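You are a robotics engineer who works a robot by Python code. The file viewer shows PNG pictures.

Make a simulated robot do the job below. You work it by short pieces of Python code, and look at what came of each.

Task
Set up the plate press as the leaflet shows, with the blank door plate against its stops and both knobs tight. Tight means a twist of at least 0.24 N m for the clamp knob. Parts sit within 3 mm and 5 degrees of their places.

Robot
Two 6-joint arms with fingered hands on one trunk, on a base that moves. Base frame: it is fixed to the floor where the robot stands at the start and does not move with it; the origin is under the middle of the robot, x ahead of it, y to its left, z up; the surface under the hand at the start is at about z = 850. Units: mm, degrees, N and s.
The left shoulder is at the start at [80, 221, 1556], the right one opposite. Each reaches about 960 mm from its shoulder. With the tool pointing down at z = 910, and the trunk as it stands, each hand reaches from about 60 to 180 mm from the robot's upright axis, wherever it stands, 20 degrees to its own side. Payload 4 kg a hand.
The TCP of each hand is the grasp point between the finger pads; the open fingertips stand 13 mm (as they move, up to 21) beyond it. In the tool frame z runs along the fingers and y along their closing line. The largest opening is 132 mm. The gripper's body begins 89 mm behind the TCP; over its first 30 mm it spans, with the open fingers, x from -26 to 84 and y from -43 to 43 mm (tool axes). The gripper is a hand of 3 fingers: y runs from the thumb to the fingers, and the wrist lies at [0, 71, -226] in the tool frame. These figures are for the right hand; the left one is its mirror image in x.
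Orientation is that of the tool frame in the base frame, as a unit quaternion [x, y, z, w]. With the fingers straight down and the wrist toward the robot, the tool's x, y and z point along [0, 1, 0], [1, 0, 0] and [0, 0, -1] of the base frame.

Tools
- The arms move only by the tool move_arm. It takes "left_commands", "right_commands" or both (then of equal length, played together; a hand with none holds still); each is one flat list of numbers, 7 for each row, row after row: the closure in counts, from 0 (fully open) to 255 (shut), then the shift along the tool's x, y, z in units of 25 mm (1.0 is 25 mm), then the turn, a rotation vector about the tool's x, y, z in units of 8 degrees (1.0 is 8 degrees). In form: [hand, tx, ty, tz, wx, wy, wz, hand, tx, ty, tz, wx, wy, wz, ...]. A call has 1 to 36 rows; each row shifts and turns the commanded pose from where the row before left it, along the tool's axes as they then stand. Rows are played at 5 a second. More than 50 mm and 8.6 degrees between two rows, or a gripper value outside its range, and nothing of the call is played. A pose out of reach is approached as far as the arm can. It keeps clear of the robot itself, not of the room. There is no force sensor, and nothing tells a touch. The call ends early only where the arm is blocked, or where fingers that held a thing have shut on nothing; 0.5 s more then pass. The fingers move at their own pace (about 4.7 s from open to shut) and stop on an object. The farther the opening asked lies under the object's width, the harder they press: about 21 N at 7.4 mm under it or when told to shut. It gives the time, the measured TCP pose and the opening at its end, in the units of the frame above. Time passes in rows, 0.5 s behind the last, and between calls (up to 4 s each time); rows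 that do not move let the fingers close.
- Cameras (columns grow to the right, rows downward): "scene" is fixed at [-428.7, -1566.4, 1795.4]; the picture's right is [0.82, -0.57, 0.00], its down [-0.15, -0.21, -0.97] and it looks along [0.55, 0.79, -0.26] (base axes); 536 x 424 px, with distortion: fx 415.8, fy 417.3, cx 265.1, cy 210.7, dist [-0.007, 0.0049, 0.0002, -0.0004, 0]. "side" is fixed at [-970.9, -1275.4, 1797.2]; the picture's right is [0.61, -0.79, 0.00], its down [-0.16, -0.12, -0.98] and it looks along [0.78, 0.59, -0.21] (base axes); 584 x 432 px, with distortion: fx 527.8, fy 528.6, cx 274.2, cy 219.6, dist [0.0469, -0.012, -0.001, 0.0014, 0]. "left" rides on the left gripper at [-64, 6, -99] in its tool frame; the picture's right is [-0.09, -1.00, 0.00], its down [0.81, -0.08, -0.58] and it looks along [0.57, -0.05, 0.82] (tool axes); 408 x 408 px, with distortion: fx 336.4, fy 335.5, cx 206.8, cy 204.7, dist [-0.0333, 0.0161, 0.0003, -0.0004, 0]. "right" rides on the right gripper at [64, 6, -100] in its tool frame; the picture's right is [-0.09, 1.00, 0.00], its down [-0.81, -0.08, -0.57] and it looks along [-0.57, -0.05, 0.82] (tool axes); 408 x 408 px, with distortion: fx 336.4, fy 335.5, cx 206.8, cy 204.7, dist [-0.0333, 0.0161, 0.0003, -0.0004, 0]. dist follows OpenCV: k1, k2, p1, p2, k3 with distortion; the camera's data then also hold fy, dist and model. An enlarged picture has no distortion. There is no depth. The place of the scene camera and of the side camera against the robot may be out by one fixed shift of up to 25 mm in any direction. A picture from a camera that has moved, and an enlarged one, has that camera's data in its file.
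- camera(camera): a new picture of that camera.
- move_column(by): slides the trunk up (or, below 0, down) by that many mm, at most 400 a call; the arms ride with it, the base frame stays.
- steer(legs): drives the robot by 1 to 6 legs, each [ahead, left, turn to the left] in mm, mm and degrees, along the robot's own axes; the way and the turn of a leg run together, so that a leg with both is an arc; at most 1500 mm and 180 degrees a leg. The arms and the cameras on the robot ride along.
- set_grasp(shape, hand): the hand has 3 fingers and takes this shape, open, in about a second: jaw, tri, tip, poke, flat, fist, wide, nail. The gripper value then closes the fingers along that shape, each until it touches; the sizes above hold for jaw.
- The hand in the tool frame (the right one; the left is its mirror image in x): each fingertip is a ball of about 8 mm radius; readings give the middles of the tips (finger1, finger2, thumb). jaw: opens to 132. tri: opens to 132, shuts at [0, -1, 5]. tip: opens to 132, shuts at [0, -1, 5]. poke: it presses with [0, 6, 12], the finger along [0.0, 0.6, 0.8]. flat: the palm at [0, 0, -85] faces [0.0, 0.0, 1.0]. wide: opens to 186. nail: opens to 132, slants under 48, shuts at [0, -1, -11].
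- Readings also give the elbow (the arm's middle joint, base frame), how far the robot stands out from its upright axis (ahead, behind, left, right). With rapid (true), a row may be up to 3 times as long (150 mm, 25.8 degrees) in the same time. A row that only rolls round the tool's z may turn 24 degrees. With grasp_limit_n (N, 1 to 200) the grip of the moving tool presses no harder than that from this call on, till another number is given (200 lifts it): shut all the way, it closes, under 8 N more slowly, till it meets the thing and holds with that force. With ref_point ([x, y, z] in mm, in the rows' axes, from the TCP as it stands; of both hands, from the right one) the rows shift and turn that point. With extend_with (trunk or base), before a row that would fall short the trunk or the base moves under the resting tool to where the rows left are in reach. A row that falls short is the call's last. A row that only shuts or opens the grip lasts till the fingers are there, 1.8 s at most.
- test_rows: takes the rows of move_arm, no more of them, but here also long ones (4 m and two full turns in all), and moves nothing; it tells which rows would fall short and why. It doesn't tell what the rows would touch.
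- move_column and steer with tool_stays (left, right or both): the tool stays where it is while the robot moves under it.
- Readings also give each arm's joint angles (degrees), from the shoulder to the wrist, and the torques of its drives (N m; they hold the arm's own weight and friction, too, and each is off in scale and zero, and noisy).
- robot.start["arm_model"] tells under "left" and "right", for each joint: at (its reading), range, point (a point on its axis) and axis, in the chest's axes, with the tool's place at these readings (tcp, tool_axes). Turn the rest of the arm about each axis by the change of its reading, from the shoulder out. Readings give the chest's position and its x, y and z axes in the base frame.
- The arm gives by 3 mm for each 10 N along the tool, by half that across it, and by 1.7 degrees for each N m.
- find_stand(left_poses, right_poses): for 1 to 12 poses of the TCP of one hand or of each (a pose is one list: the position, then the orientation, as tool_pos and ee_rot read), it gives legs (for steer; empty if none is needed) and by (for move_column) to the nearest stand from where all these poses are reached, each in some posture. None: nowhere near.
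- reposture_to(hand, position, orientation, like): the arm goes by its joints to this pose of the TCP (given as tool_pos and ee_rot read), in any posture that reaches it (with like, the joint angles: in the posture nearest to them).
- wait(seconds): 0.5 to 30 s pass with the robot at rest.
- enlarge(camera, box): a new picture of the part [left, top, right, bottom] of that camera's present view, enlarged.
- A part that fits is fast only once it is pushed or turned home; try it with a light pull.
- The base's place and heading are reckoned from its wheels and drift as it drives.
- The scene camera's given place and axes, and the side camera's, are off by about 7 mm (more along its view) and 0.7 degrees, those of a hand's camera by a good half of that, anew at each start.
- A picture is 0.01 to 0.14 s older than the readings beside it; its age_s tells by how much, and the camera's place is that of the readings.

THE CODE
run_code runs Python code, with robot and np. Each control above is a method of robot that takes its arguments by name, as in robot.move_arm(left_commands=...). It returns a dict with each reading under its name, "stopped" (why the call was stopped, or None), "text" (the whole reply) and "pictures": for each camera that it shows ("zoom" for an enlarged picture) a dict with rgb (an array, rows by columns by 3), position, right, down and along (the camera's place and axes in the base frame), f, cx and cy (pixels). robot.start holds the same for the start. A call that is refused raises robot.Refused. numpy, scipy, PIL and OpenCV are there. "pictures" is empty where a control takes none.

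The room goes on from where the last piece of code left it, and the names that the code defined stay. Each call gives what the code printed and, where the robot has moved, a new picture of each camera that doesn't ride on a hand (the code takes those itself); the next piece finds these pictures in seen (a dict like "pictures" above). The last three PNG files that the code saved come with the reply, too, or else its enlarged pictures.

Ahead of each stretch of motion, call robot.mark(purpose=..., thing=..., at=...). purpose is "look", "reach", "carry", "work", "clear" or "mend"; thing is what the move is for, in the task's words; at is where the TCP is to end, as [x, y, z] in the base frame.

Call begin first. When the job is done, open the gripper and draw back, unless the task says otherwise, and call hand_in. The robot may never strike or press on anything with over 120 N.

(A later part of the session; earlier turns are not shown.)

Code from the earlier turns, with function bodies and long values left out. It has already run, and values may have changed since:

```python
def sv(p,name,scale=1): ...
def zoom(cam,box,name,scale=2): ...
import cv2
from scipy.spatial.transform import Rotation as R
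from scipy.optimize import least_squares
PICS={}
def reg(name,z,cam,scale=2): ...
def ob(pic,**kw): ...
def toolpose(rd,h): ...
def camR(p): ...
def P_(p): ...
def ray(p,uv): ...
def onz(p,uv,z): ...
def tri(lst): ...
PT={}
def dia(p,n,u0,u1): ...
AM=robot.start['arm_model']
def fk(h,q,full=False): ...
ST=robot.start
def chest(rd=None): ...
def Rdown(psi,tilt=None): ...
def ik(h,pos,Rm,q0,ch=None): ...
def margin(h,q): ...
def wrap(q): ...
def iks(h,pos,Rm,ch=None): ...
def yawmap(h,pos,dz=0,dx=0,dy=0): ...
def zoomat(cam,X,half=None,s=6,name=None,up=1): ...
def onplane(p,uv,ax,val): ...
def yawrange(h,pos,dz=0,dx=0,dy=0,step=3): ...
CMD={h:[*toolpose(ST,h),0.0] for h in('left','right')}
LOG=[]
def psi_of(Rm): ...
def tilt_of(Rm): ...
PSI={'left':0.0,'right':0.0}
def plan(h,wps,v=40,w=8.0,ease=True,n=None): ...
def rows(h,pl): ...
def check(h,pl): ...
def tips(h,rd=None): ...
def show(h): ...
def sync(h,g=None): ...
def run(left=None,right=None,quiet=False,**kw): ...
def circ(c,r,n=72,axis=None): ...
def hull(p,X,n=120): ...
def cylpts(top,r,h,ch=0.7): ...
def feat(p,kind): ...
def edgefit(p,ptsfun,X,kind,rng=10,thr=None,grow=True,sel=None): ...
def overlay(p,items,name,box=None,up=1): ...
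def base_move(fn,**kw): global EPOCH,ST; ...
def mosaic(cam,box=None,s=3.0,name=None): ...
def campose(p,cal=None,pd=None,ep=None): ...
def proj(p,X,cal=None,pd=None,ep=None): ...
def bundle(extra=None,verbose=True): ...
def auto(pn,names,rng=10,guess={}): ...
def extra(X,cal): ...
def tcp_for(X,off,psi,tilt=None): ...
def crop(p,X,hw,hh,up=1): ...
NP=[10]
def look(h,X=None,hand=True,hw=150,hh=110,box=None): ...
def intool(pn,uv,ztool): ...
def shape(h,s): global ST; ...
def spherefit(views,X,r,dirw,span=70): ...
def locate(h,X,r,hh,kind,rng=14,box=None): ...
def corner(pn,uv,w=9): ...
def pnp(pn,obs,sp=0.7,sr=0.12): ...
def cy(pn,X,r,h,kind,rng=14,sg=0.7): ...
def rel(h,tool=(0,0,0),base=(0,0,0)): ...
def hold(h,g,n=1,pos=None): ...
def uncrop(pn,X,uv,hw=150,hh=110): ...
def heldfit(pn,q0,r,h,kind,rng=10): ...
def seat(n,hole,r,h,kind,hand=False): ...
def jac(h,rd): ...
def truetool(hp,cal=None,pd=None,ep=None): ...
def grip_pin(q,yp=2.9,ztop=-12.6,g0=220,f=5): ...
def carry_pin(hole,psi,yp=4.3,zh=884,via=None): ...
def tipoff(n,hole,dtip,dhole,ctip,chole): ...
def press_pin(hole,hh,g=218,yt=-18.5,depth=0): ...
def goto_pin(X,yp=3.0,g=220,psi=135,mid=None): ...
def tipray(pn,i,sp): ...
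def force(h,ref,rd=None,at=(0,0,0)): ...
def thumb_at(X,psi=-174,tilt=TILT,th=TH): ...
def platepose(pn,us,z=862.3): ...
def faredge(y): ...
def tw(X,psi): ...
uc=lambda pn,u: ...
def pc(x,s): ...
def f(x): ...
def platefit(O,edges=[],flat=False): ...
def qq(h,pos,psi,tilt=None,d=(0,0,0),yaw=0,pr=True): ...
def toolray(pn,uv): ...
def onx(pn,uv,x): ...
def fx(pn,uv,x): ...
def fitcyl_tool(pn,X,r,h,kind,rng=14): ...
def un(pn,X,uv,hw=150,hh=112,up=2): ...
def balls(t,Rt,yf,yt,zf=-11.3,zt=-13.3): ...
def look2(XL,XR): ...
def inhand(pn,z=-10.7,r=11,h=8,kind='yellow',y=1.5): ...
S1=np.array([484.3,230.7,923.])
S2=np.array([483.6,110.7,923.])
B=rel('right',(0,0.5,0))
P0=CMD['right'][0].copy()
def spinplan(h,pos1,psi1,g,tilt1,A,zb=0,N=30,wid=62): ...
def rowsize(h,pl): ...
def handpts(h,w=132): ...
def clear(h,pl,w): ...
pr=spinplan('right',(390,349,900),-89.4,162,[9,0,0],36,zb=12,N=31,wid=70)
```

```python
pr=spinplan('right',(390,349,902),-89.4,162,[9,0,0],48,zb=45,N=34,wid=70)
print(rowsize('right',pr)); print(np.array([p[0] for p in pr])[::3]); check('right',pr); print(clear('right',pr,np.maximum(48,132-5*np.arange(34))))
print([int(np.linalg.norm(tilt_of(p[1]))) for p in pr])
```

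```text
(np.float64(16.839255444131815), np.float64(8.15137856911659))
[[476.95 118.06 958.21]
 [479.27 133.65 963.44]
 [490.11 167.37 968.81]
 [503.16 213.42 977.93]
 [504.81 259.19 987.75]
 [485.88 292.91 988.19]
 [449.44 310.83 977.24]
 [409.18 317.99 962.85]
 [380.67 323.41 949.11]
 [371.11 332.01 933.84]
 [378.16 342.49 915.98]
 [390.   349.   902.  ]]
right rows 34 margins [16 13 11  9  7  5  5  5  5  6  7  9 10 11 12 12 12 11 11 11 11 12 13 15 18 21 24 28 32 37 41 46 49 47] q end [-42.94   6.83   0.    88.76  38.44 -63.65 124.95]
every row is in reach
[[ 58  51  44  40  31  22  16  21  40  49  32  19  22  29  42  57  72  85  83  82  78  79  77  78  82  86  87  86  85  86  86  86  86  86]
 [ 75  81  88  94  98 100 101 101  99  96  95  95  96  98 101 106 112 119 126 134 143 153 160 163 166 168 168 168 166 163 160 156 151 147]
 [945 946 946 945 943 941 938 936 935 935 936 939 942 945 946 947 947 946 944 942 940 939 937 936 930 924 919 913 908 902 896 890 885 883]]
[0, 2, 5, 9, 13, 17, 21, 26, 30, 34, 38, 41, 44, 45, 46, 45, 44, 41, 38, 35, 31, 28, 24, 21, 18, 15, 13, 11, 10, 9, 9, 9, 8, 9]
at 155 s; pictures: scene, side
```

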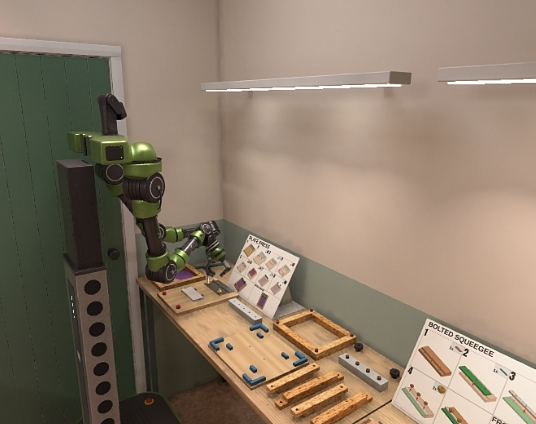

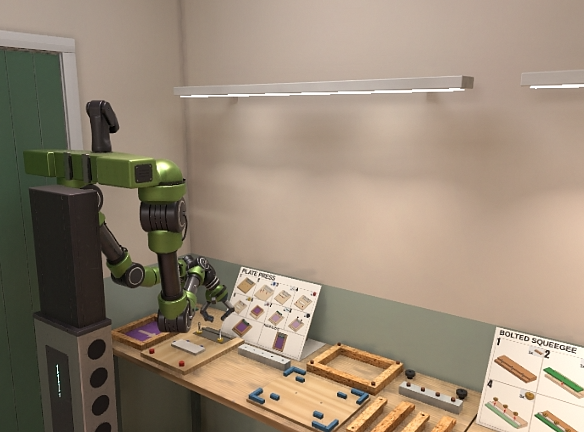

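```python
THING='screen frame'
robot.mark(purpose='reach',thing=THING,at=[390.,349.,902.])
shape('right','jaw')
run(right=pr); n=look('right',np.array([390,349,880.]),hw=300,hh=220)
```

```text
['time: 155.7', 'right_tool_pos: [476.6, 116.7, 957.1]', 'right_ee_rot: [-0.342, 0.94, 0.002, 0.0]', 'right_gripper_width: 130.1', 'right_shape: jaw', 'right_fingertips: [[12.0, 68.8, 6.1], [-11.9, 70.1, 5.9], [0.4, -73.3, 4.8]]', 'right_joint angles: [-32.2, 5.6, 0.0, 102.3, -39.9, -98.6, -107.3]', 'right_joint torques: [0.05, 11.78, -0.56, 7.15, -0.62, -0.06, -0.08]', 'right_elbow: [142.9, -12.5, 1115.5]', 'trunk travel left (down, up): [-738.0, 102.0]', 'robot x, y, heading: [2.6, 170.5, -0.1]', 'stands out: [661.0, 290.0, 387.0, 319.0]', 'chest position: [3.7, 173.3, 1485.6]', 'chest axes: [[1.0, 0.0016, -0.0025], [-0.0016, 1.0, -0.0005], [0.0025, 0.0005, 1.0]]']
right t 163.7 pos [388.1 348.4 902.8] err [-1.9 -0.6  0.8] psi -89.08 tilt [9.06 0.19] w 47.4 tips [[12.3, 31.5, 4.7], [-11.9, 32.2, 5.0], [0.9, -32.8, 3.7]] 
   q [-43.4, 6.5, 0.0, 89.4, 38.2, -63.8, 125.4] tau [0.35, 12.18, -0.39, 7.71, 0.41, 0.11, -0.14] chest [3.6, 173.7, 1485.6]
  >> right joints allow a turn about the tool's z of: [30.0, -90.0]
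pictures 65
at 164 s; pictures: scene, side, a.png, b.png, c.png
```

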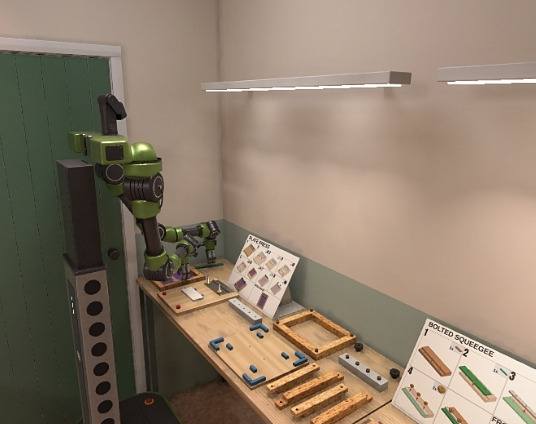

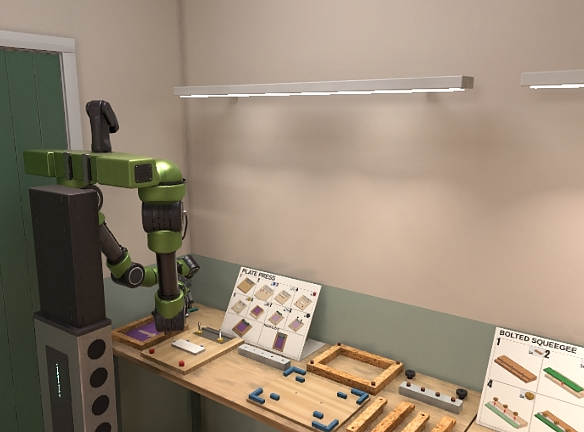

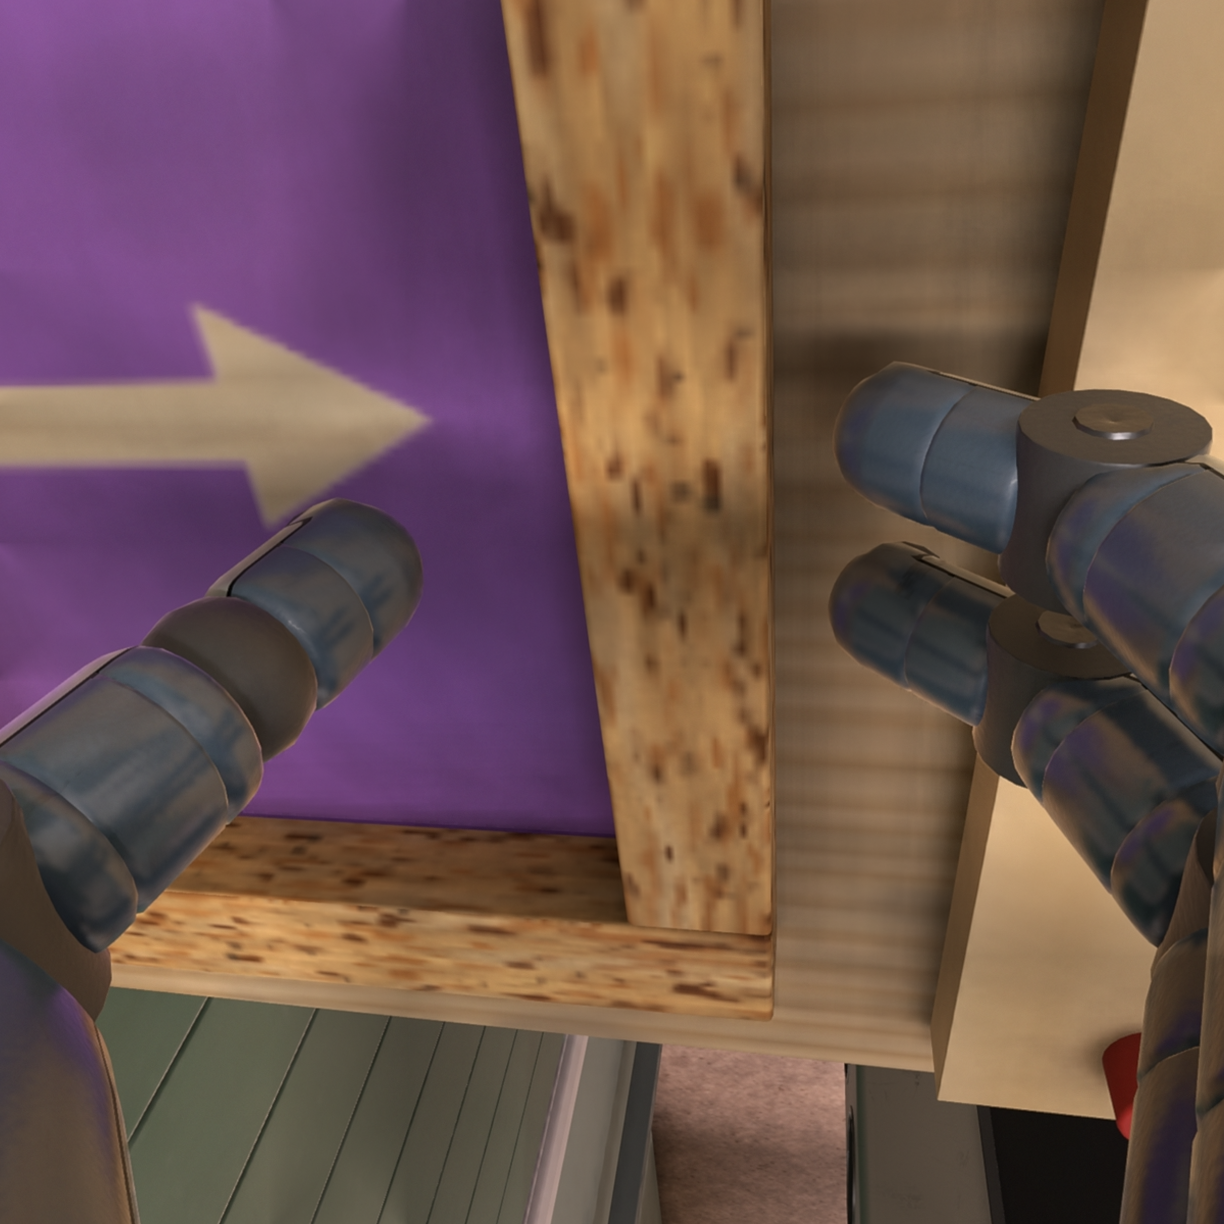

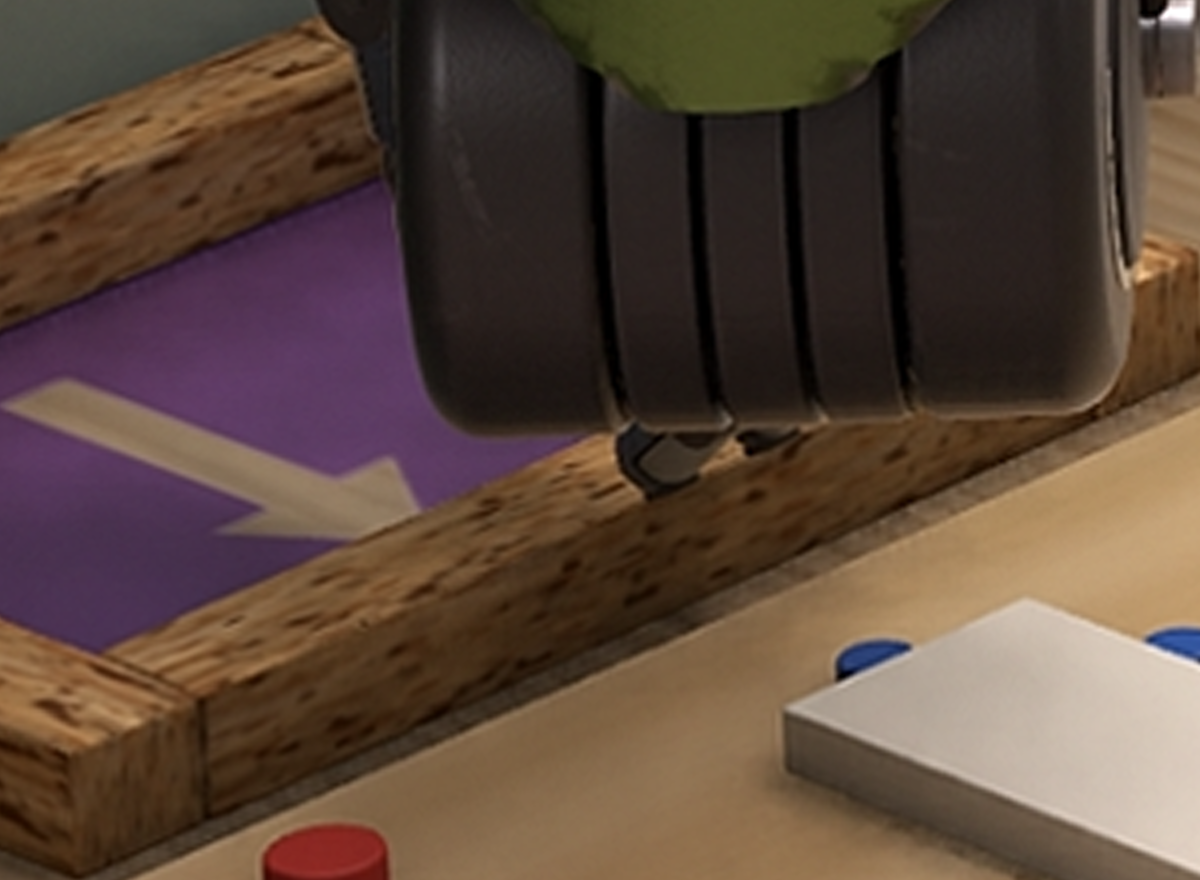

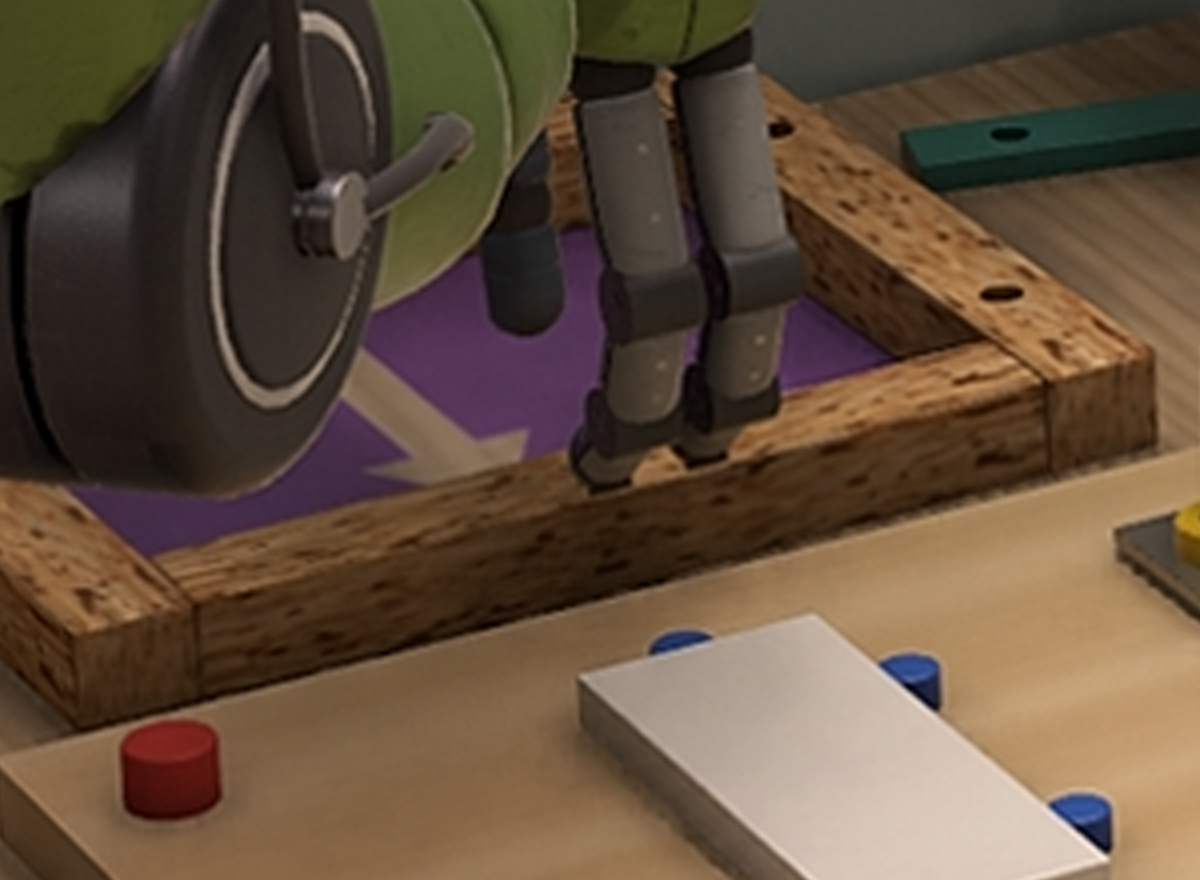

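```python
t,Rt=truetool('H65'); print(t,psi_of(Rt),tilt_of(Rt))
PT['bNL']=PT['bNR']+PT['bFL']-PT['bFR']; print(PT['bNL'],onz('H65',(940,1100),868.15),onz('H65',(931,1022),850.3))
print('board edge',onz('H65',(1147,0),868.15),onz('H65',(1105,0),850.3))
for z in(874.3,875.3):
    print(z,'outer',onz('H65',(768,0),z),onz('H65',(772,1019),z),'inner',onz('H65',(502,0),z),onz('H65',(628,923),z))
print('mesh inner corner',onz('H65',(614,837),851.3),onz('H65',(240,816),851.3),onz('H65',(170,890),874.3))
print('disc',onx('H65',(1114,428),20),onx('H65',(1211,434),20),'tip',onx('H65',(901,432),11.9),'thumb',onx('H65',(353,570),0))
print(onx('H65',(1070,634),-3.8))
overlay('H65',[circ(c,r,axis=c-campose(PICS['H65'])[0]) for c,r in balls(t,Rt,31.9,-32.8,4.9,3.7)],'a.png');
```

```text
[389.35 348.67 902.75] -89.15232607363811 [ 8.9   0.33 -0.  ]
[228.19 296.99 868.22] [228.09 295.09 868.15] [230.19 295.69 850.3 ]
board edge [438.61 294.35 868.15] [437.21 294.37 850.3 ]
874.3 outer [441.88 332.83 874.3 ] [262.39 331.99 874.3 ] inner [443.92 361.02 874.3 ] [289.76 359.74 874.3 ]
875.3 outer [441.95 332.79 875.3 ] [263.93 331.95 875.3 ] inner [443.98 360.75 875.3 ] [291.07 359.48 875.3 ]
mesh inner corner [288.19 366.46 851.3 ] [287.22 454.29 851.3 ] [288.7  458.48 874.3 ]
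disc [ 20.    46.02 -14.18] [ 20.    53.03 -16.88] tip [11.9  32.37  5.51] thumb [  0.   -31.76   5.74]
[ -3.8   46.49 -12.34]
at 164 s; pictures: a.png
```

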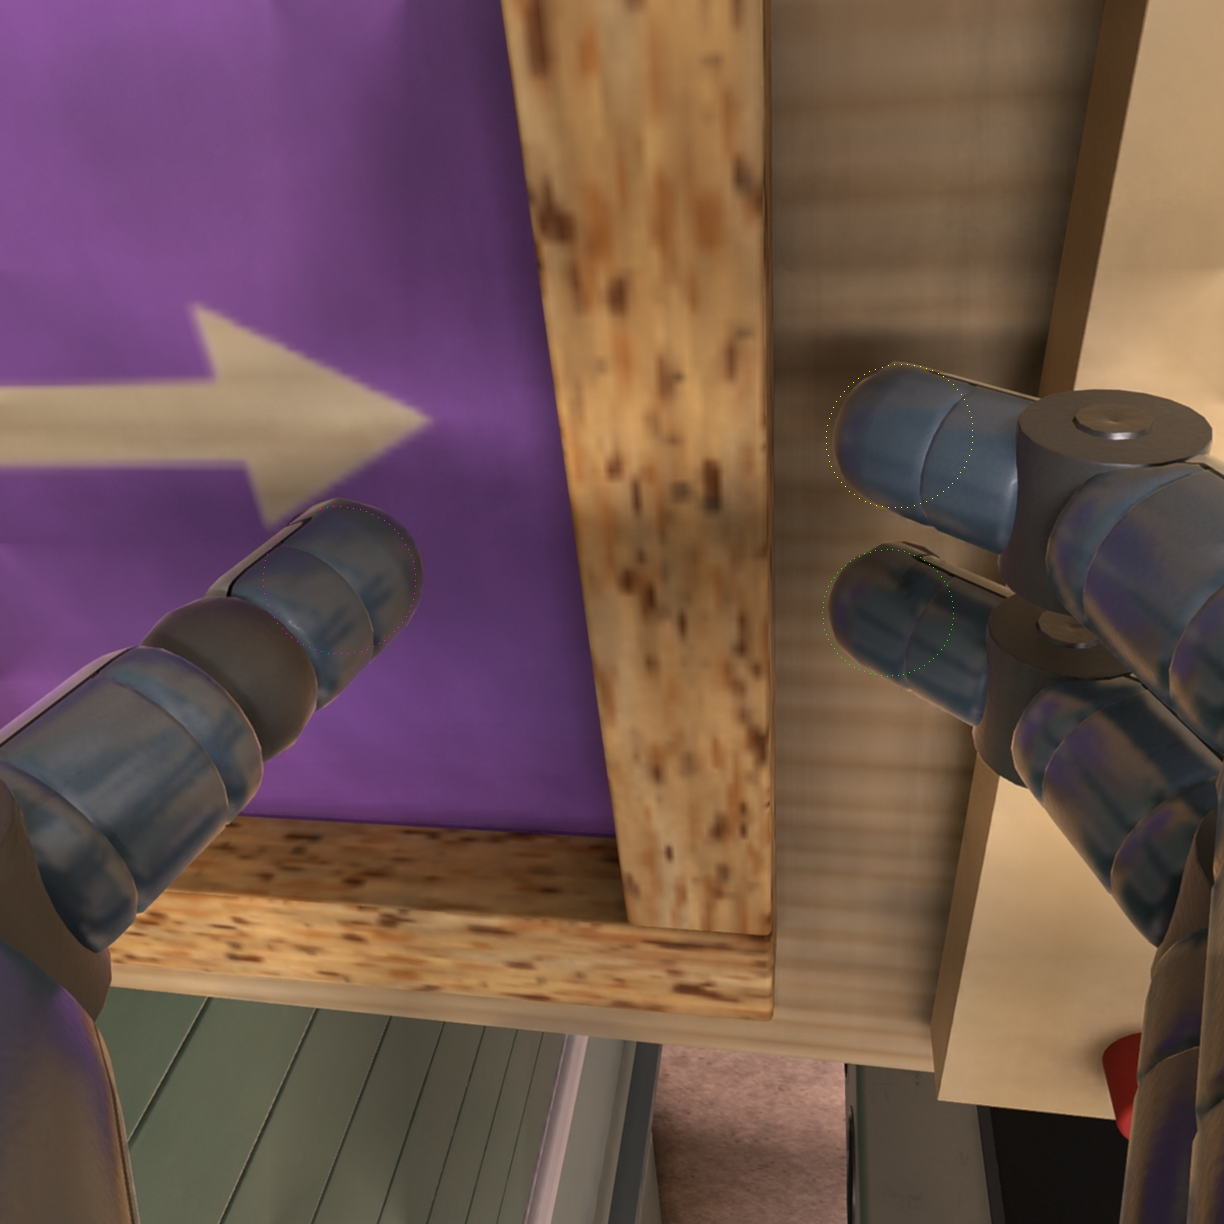

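```python
ref=ST
T=CMD['right'][0]+(np.array([391.2,346.1,868.0])-t); print(T)
pr=plan('right',[(T+[0,0,24],-89.9,182,[8,0,0]),(T+[0,0,5],-89.9,182),(T,-89.9,182)],v=9)
pr=[(p,Rm,182,ps) for p,Rm,g,ps in pr]
robot.mark(purpose='reach',thing=THING,at=[float(x) for x in T])
run(right=pr); print(force('right',ref)); sv(mosaic('right',s=3,name='R66a'),'b.png')
ref=ST
run(right=hold('right',255,3),grasp_limit_n=200); print(force('right',ref))
NP[0]=66; sv(mosaic('right',s=3,name='H66'),'a.png'); sv(zoomat('scene',np.array([400,380,880.]),up=2,name='C66'),'c.png'); zoomat('side',np.array([400,420,880.]),up=2,name='D66');
```

```text
[391.85 346.43 867.25]
right t 165.2 pos [390.3 345.5 868.3] err [-1.55 -0.93  1.05] psi -89.77 tilt [ 8.14 -0.1 ] w 38.8 tips [[11.5, 25.8, 5.1], [-11.8, 25.7, 5.1], [0.5, -27.7, 3.9]] 
   q [-43.4, 6.9, 0.0, 83.5, 38.9, -59.5, 122.4] tau [0.12, 12.19, -0.46, 6.6, 0.03, 0.21, -0.12] chest [3.3, 172.7, 1484.6]
  >> right joints allow a turn about the tool's z of: [30.0, -100.0]
[-0.7  -0.63  3.33]
right t 167.2 pos [392.2 344.6 866.7] err [ 0.35 -1.83 -0.55] psi -89.89 tilt [7.8  0.01] w 26.9 tips [[11.7, 18.1, 5.5], [-12.6, 18.3, 4.2], [-0.4, -20.2, 2.7]] 
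   q [-43.5, 7.0, 0.0, 83.2, 38.6, -59.5, 122.6] tau [-0.25, 13.41, -0.61, 8.19, 0.66, 0.26, -0.05] chest [3.6, 172.7, 1484.6]
  >> right joints allow a turn about the tool's z of: [30.0, -100.0]
[ 1.15 -0.51 -4.26]
at 167 s; pictures: scene, side, b.png, a.png, c.png
```

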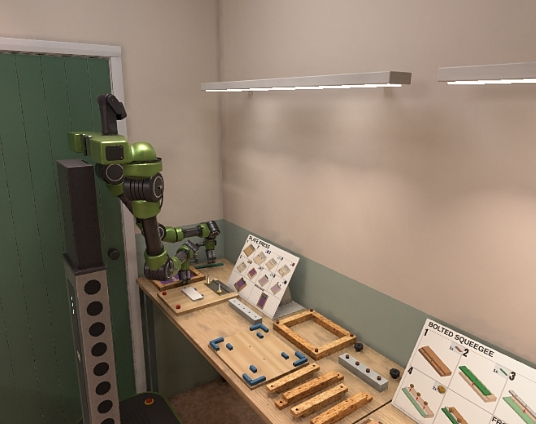

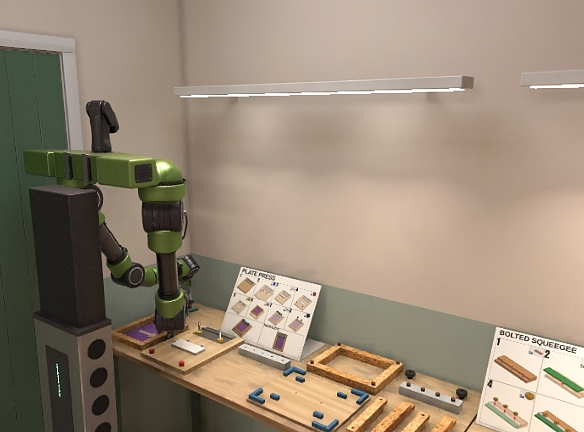

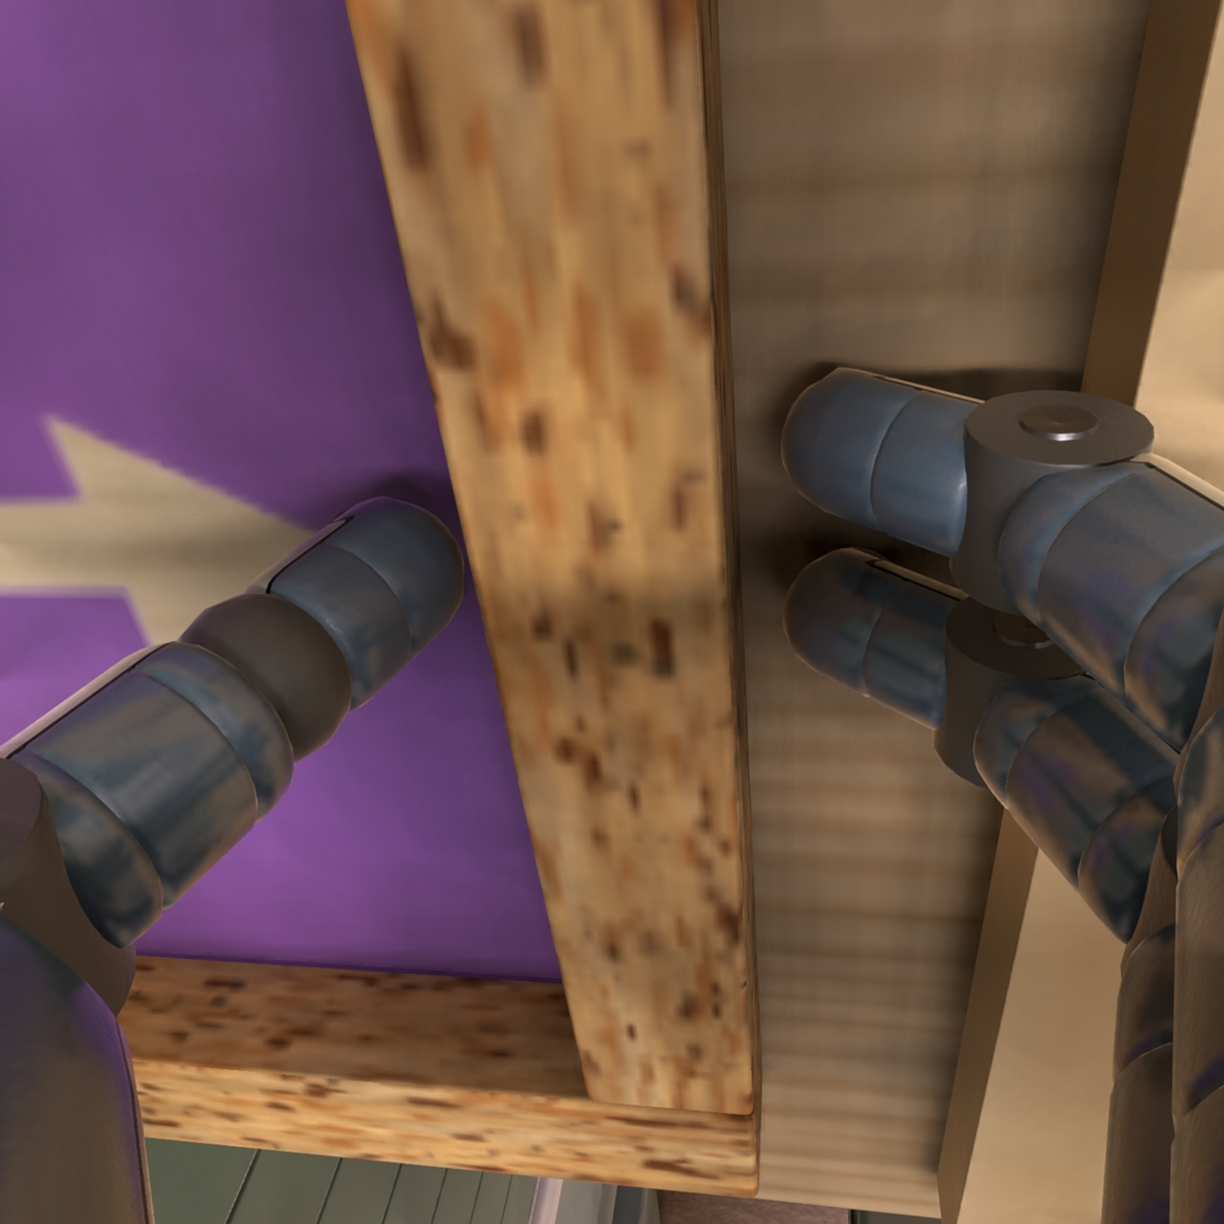

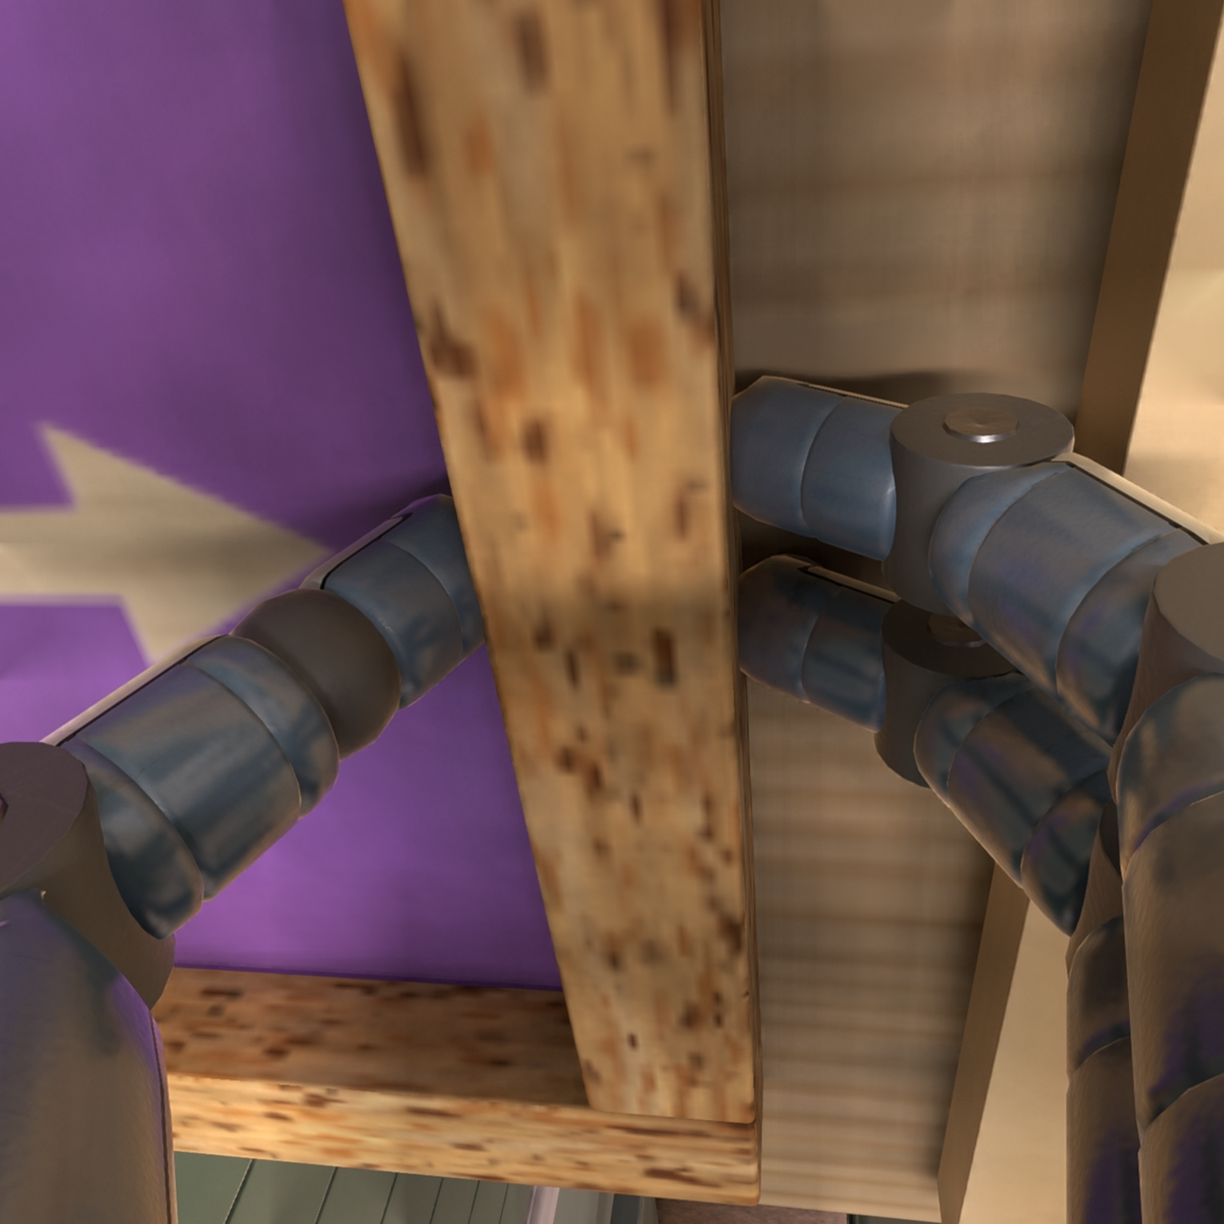

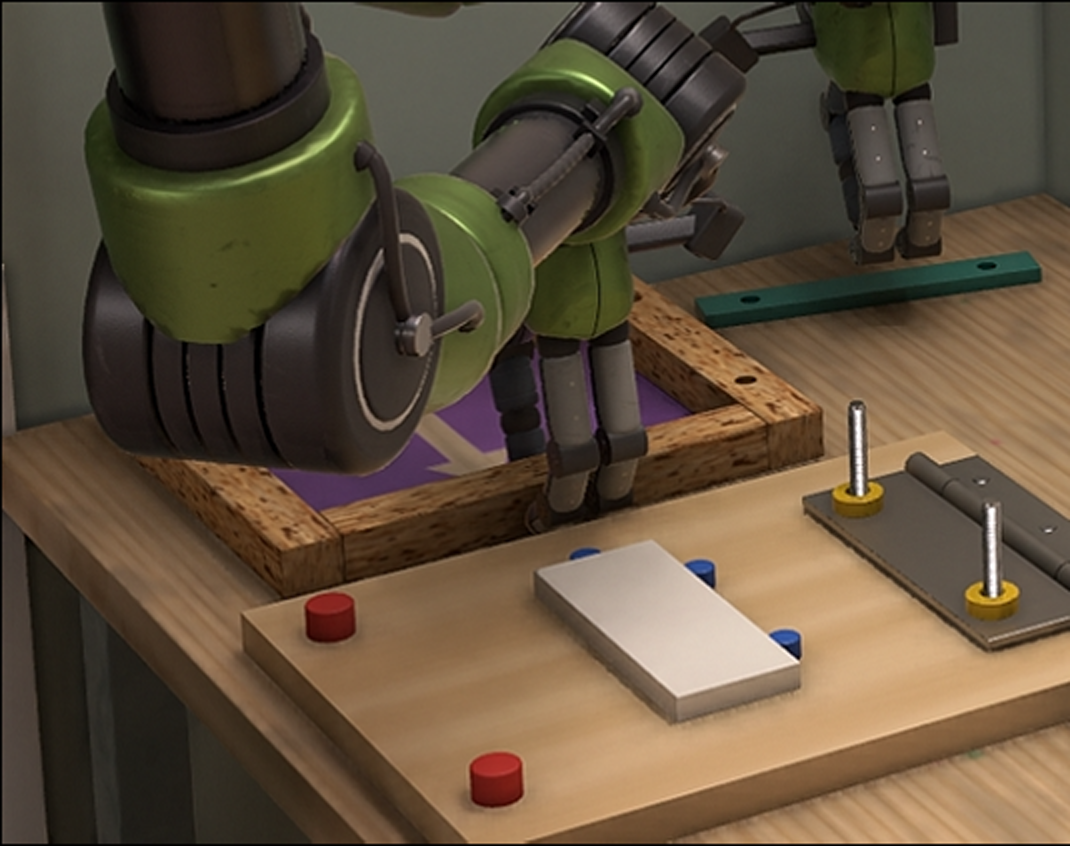

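```python
P0=CMD['right'][0].copy(); ref0=LOG[-3]
robot.mark(purpose='carry',thing=THING,at=[369.,73.,899.])
run(right=sum([hold('right',255,1,P0+[0,-y,z]) for y,z in((0,2),(0,6),(0.5,13),(1.5,21),(2.5,28),(3,32))],[])); print(force('right',ref0,at=(0,-95,20)))
NP[0]=67; sv(mosaic('right',s=3,name='H67'),'a.png'); sv(zoomat('scene',np.array([400,380,880.]),up=2,name='C67'),'c.png'); sv(zoomat('side',np.array([400,420,880.]),up=2,name='D67'),'b.png')
```

```text
right t 168.8 pos [391.7 341.9 899.5] err [-0.15 -1.53  0.25] psi -89.89 tilt [ 7.68 -0.11] w 26.4 tips [[12.3, 18.2, 4.3], [-12.5, 18.5, 3.8], [-0.4, -23.2, 3.6]] 
   q [-43.3, 6.4, 0.0, 89.5, 36.7, -64.0, 126.3] tau [0.36, 14.31, -0.47, 9.55, 0.93, 0.68, -0.11] chest [3.7, 172.9, 1484.6]
  >> right joints allow a turn about the tool's z of: [30.0, -90.0]
[-0.3  -0.48 -3.56]
at 169 s; pictures: scene, side, a.png, c.png, b.png
```

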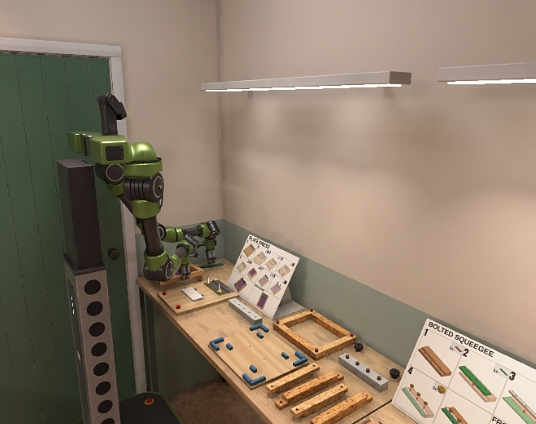

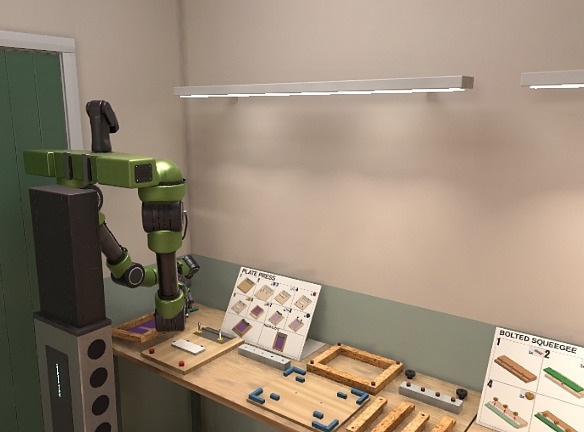

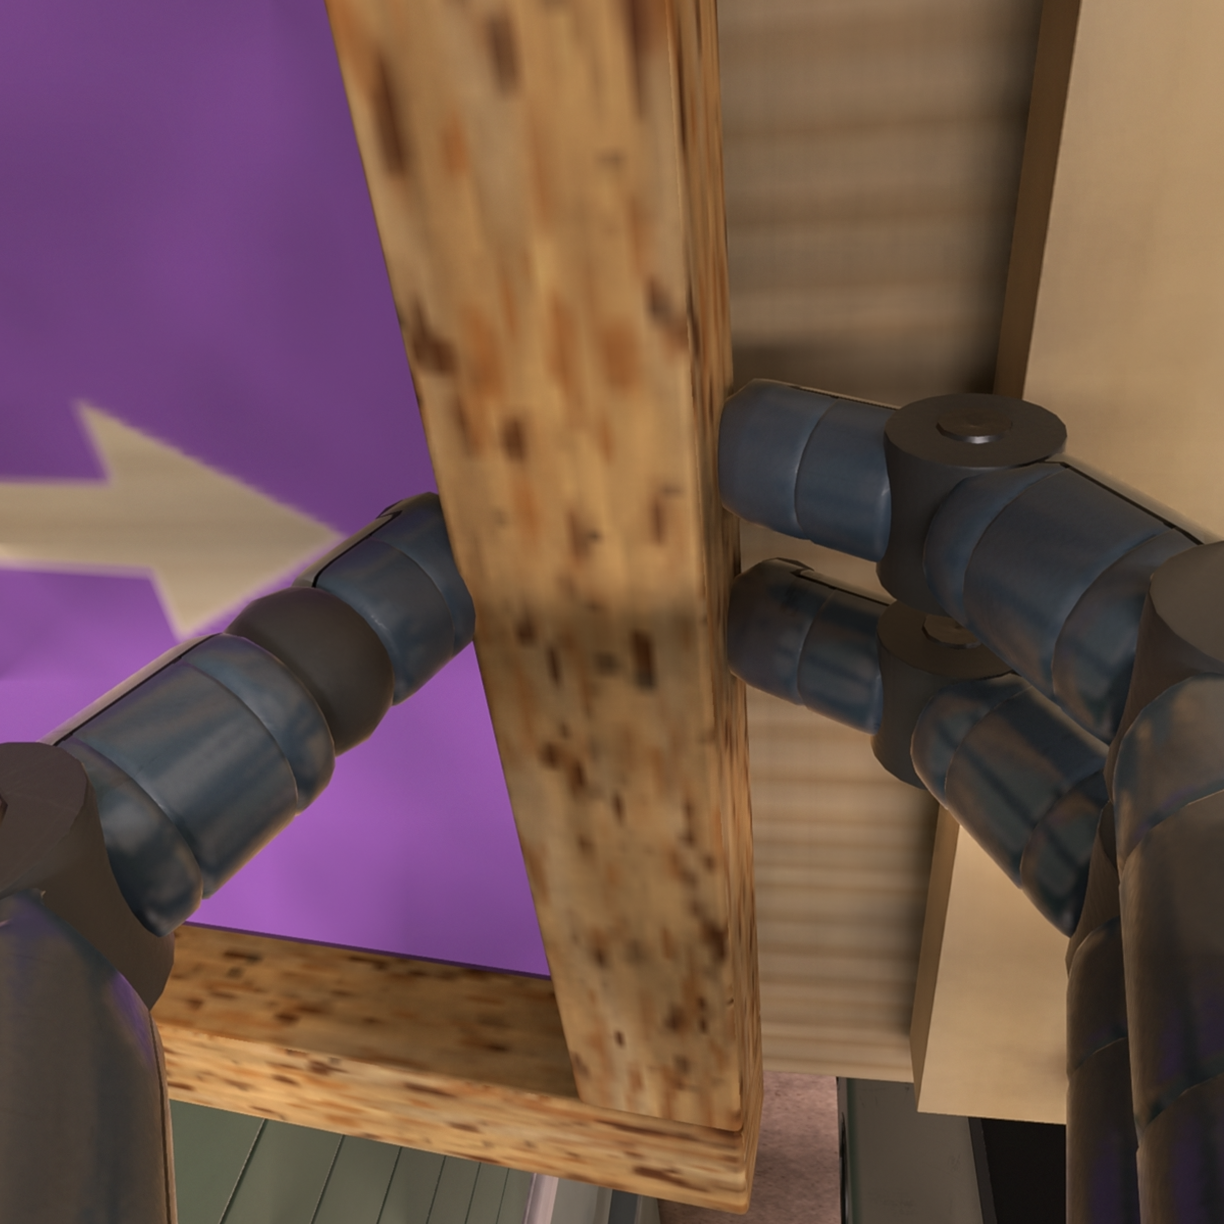

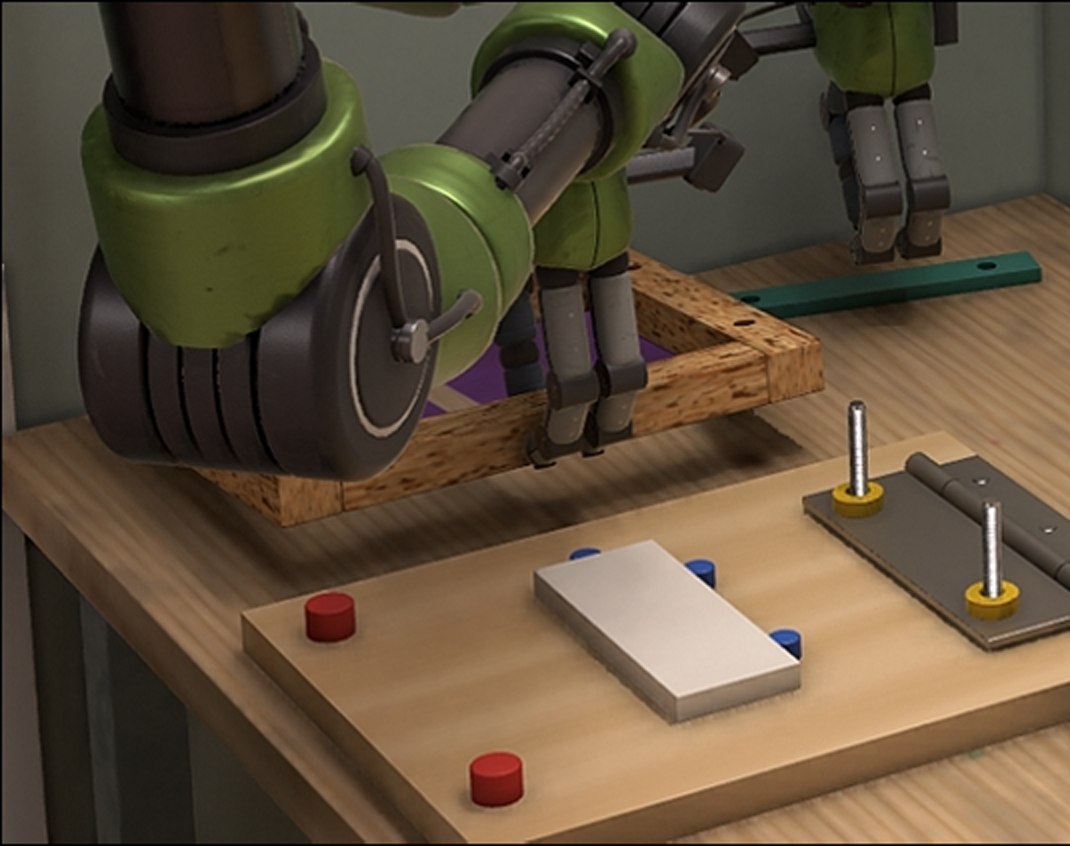

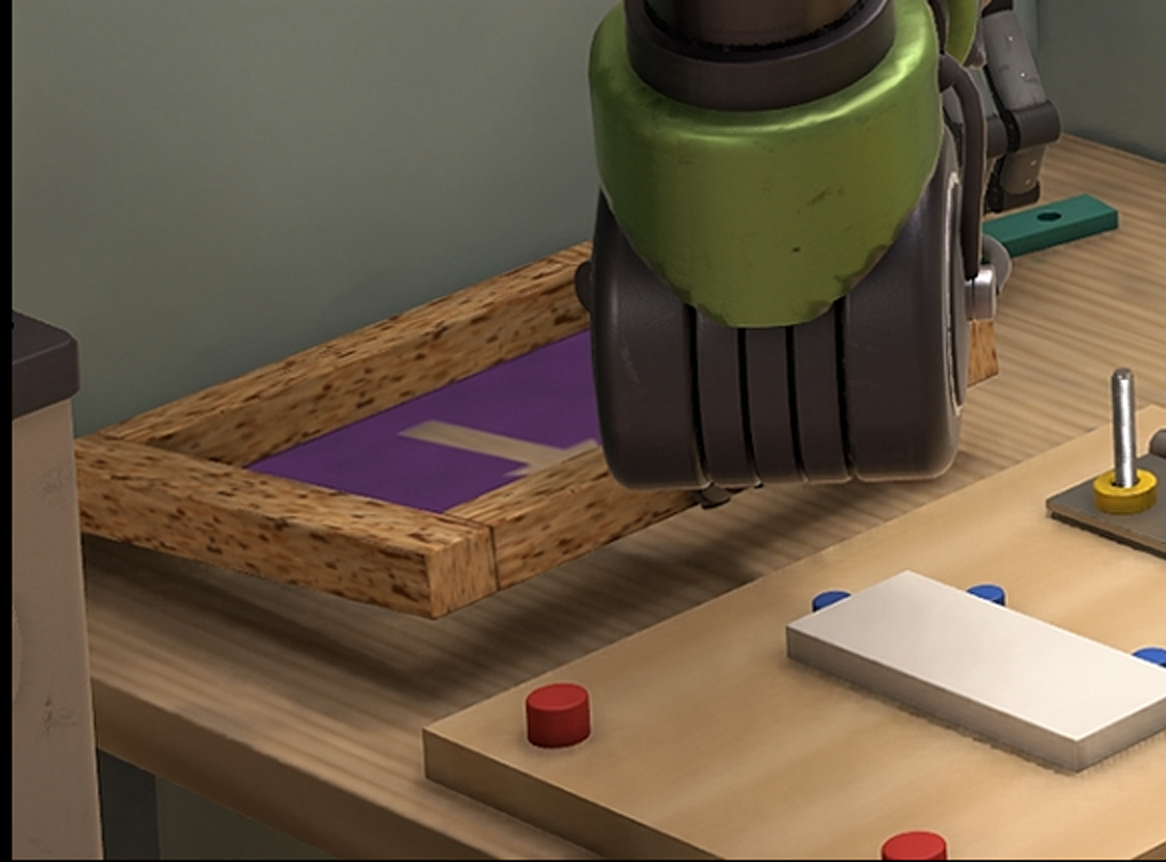

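```python
g66=cv2.cvtColor(PICS['H66']['rgb'],cv2.COLOR_RGB2GRAY)
def polypts(poly,n):
    m=np.zeros(g66.shape,np.uint8); cv2.fillPoly(m,[np.array(poly,np.int32)],255)
    return cv2.goodFeaturesToTrack(g66,n,0.01,14,mask=m,blockSize=9).reshape(-1,2)
ut=np.r_[polypts([(375,25),(680,25),(730,1100),(610,1090)],120),polypts([(195,1095),(730,1140),(730,1182),(195,1138)],40)]
uw=polypts([(195,985),(545,1008),(560,1088),(195,1060)],30)
um=np.array([(45,430),(73,506),(120,599)],np.float32)
def onplane(pn,uv,n,d):
    o,v=ray(pn,uv); return o+v*(d-o@n)/(v@n)
xin=onz('H66',(589,1108),874.3); print('inner corner',xin,'outer corner',onz('H66',(757,1203),874.3),onz('H66',(703,0),874.3),onz('H66',(344,0),874.3))
FX=np.array([onz('H66',u,874.3) for u in ut]+[onplane('H66',u,np.array([1,0.006,0]),xin@[1,0.006,0]) for u in uw]+[onz('H66',u,851.3) for u in um]); FU=np.r_[ut,uw,um].astype(np.float32)
FC=np.array([391,346.6,862.3])
def ftrack(pn,x0=None):
    """pose of the frame: X -> Rf(X-FC)+FC+tf"""
    g=cv2.cvtColor(PICS[pn]['rgb'],cv2.COLOR_RGB2GRAY)
    def nm(a):
        a=a.astype(np.float32); a=a/cv2.GaussianBlur(a,(0,0),12); return np.clip(a*128,0,255).astype(np.uint8)
    t0,R0=truetool('H66'); t1,R1=truetool(pn)
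    def pts(x): return ((R.from_rotvec(np.radians(x[3:])).apply(FX-FC)+FC+x[:3]-t0)@R0)@R1.T+t1
    x=np.zeros(6) if x0 is None else np.array(x0,float)
    for it in range(3):
        u0=proj(pn,pts(x)).astype(np.float32)
        u,st,er=cv2.calcOpticalFlowPyrLK(nm(g66),nm(g),FU,u0.copy(),winSize=(25,25),maxLevel=2 if it==0 else 1,flags=cv2.OPTFLOW_USE_INITIAL_FLOW); ok=st.ravel()>0
        s=least_squares(lambda x:(proj(pn,pts(x))-u)[ok].ravel(),x,loss='cauchy',f_scale=1.0); x=s.x
    Rf=R1@R0.T@R.from_rotvec(np.radians(x[3:])).as_matrix(); c=R1@R0.T@(FC+x[:3]-t0)+t1
    print(pn,'slip in hand',x,'median res %.2f'%np.median(np.abs(s.fun)),'| frame rot',np.degrees(R.from_matrix(Rf).as_rotvec()),'bar centre',c)
    return x,(lambda X:(np.array(X,float)-FC)@Rf.T+c)
x67,F=ftrack('H67',[0,1,0,-8,0,0])
print(F([[260,552,850.3],[519,554,850.3],[261,332,850.3],[520,334,850.3]]))
for i in(-4,-3,-2,-1): print(LOG[i]['time'],LOG[i]['right_joint torques'])
J=jac('right',ST); print(J.T@np.zeros(6) if False else '', 'tau per N of weight at COM',(J[:,:3]+np.cross(J[:,3:],np.array([0,0.096,0])))@[0,0,1],'at grip',J[:,:3]@[0,0,1])
```

```text
inner corner [291.87 359.5  874.3 ] outer corner [265.13 332.41 874.3 ] [447.35 332.99 874.3 ] [449.73 360.47 874.3 ]
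H67 slip in hand [-0.05  1.03 -0.05 -5.75  0.17  0.12] median res 0.28 | frame rot [-5.94  0.06  0.17] bar centre [390.43 343.93 894.66]
[[258.78 546.6  861.63]
 [517.78 549.36 861.11]
 [260.46 327.78 884.39]
 [519.45 330.54 883.88]]
163.7 [0.35, 12.18, -0.39, 7.71, 0.41, 0.11, -0.14]
165.2 [0.12, 12.19, -0.46, 6.6, 0.03, 0.21, -0.12]
167.2 [-0.25, 13.41, -0.61, 8.19, 0.66, 0.26, -0.05]
168.8 [0.36, 14.31, -0.47, 9.55, 0.93, 0.68, -0.11]
 tau per N of weight at COM [ 0.    0.56  0.48  0.14  0.12 -0.  ] at grip [ 0.    0.49  0.41  0.07  0.06 -0.  ]
at 169 s; pictures: none, as the robot has not moved
```

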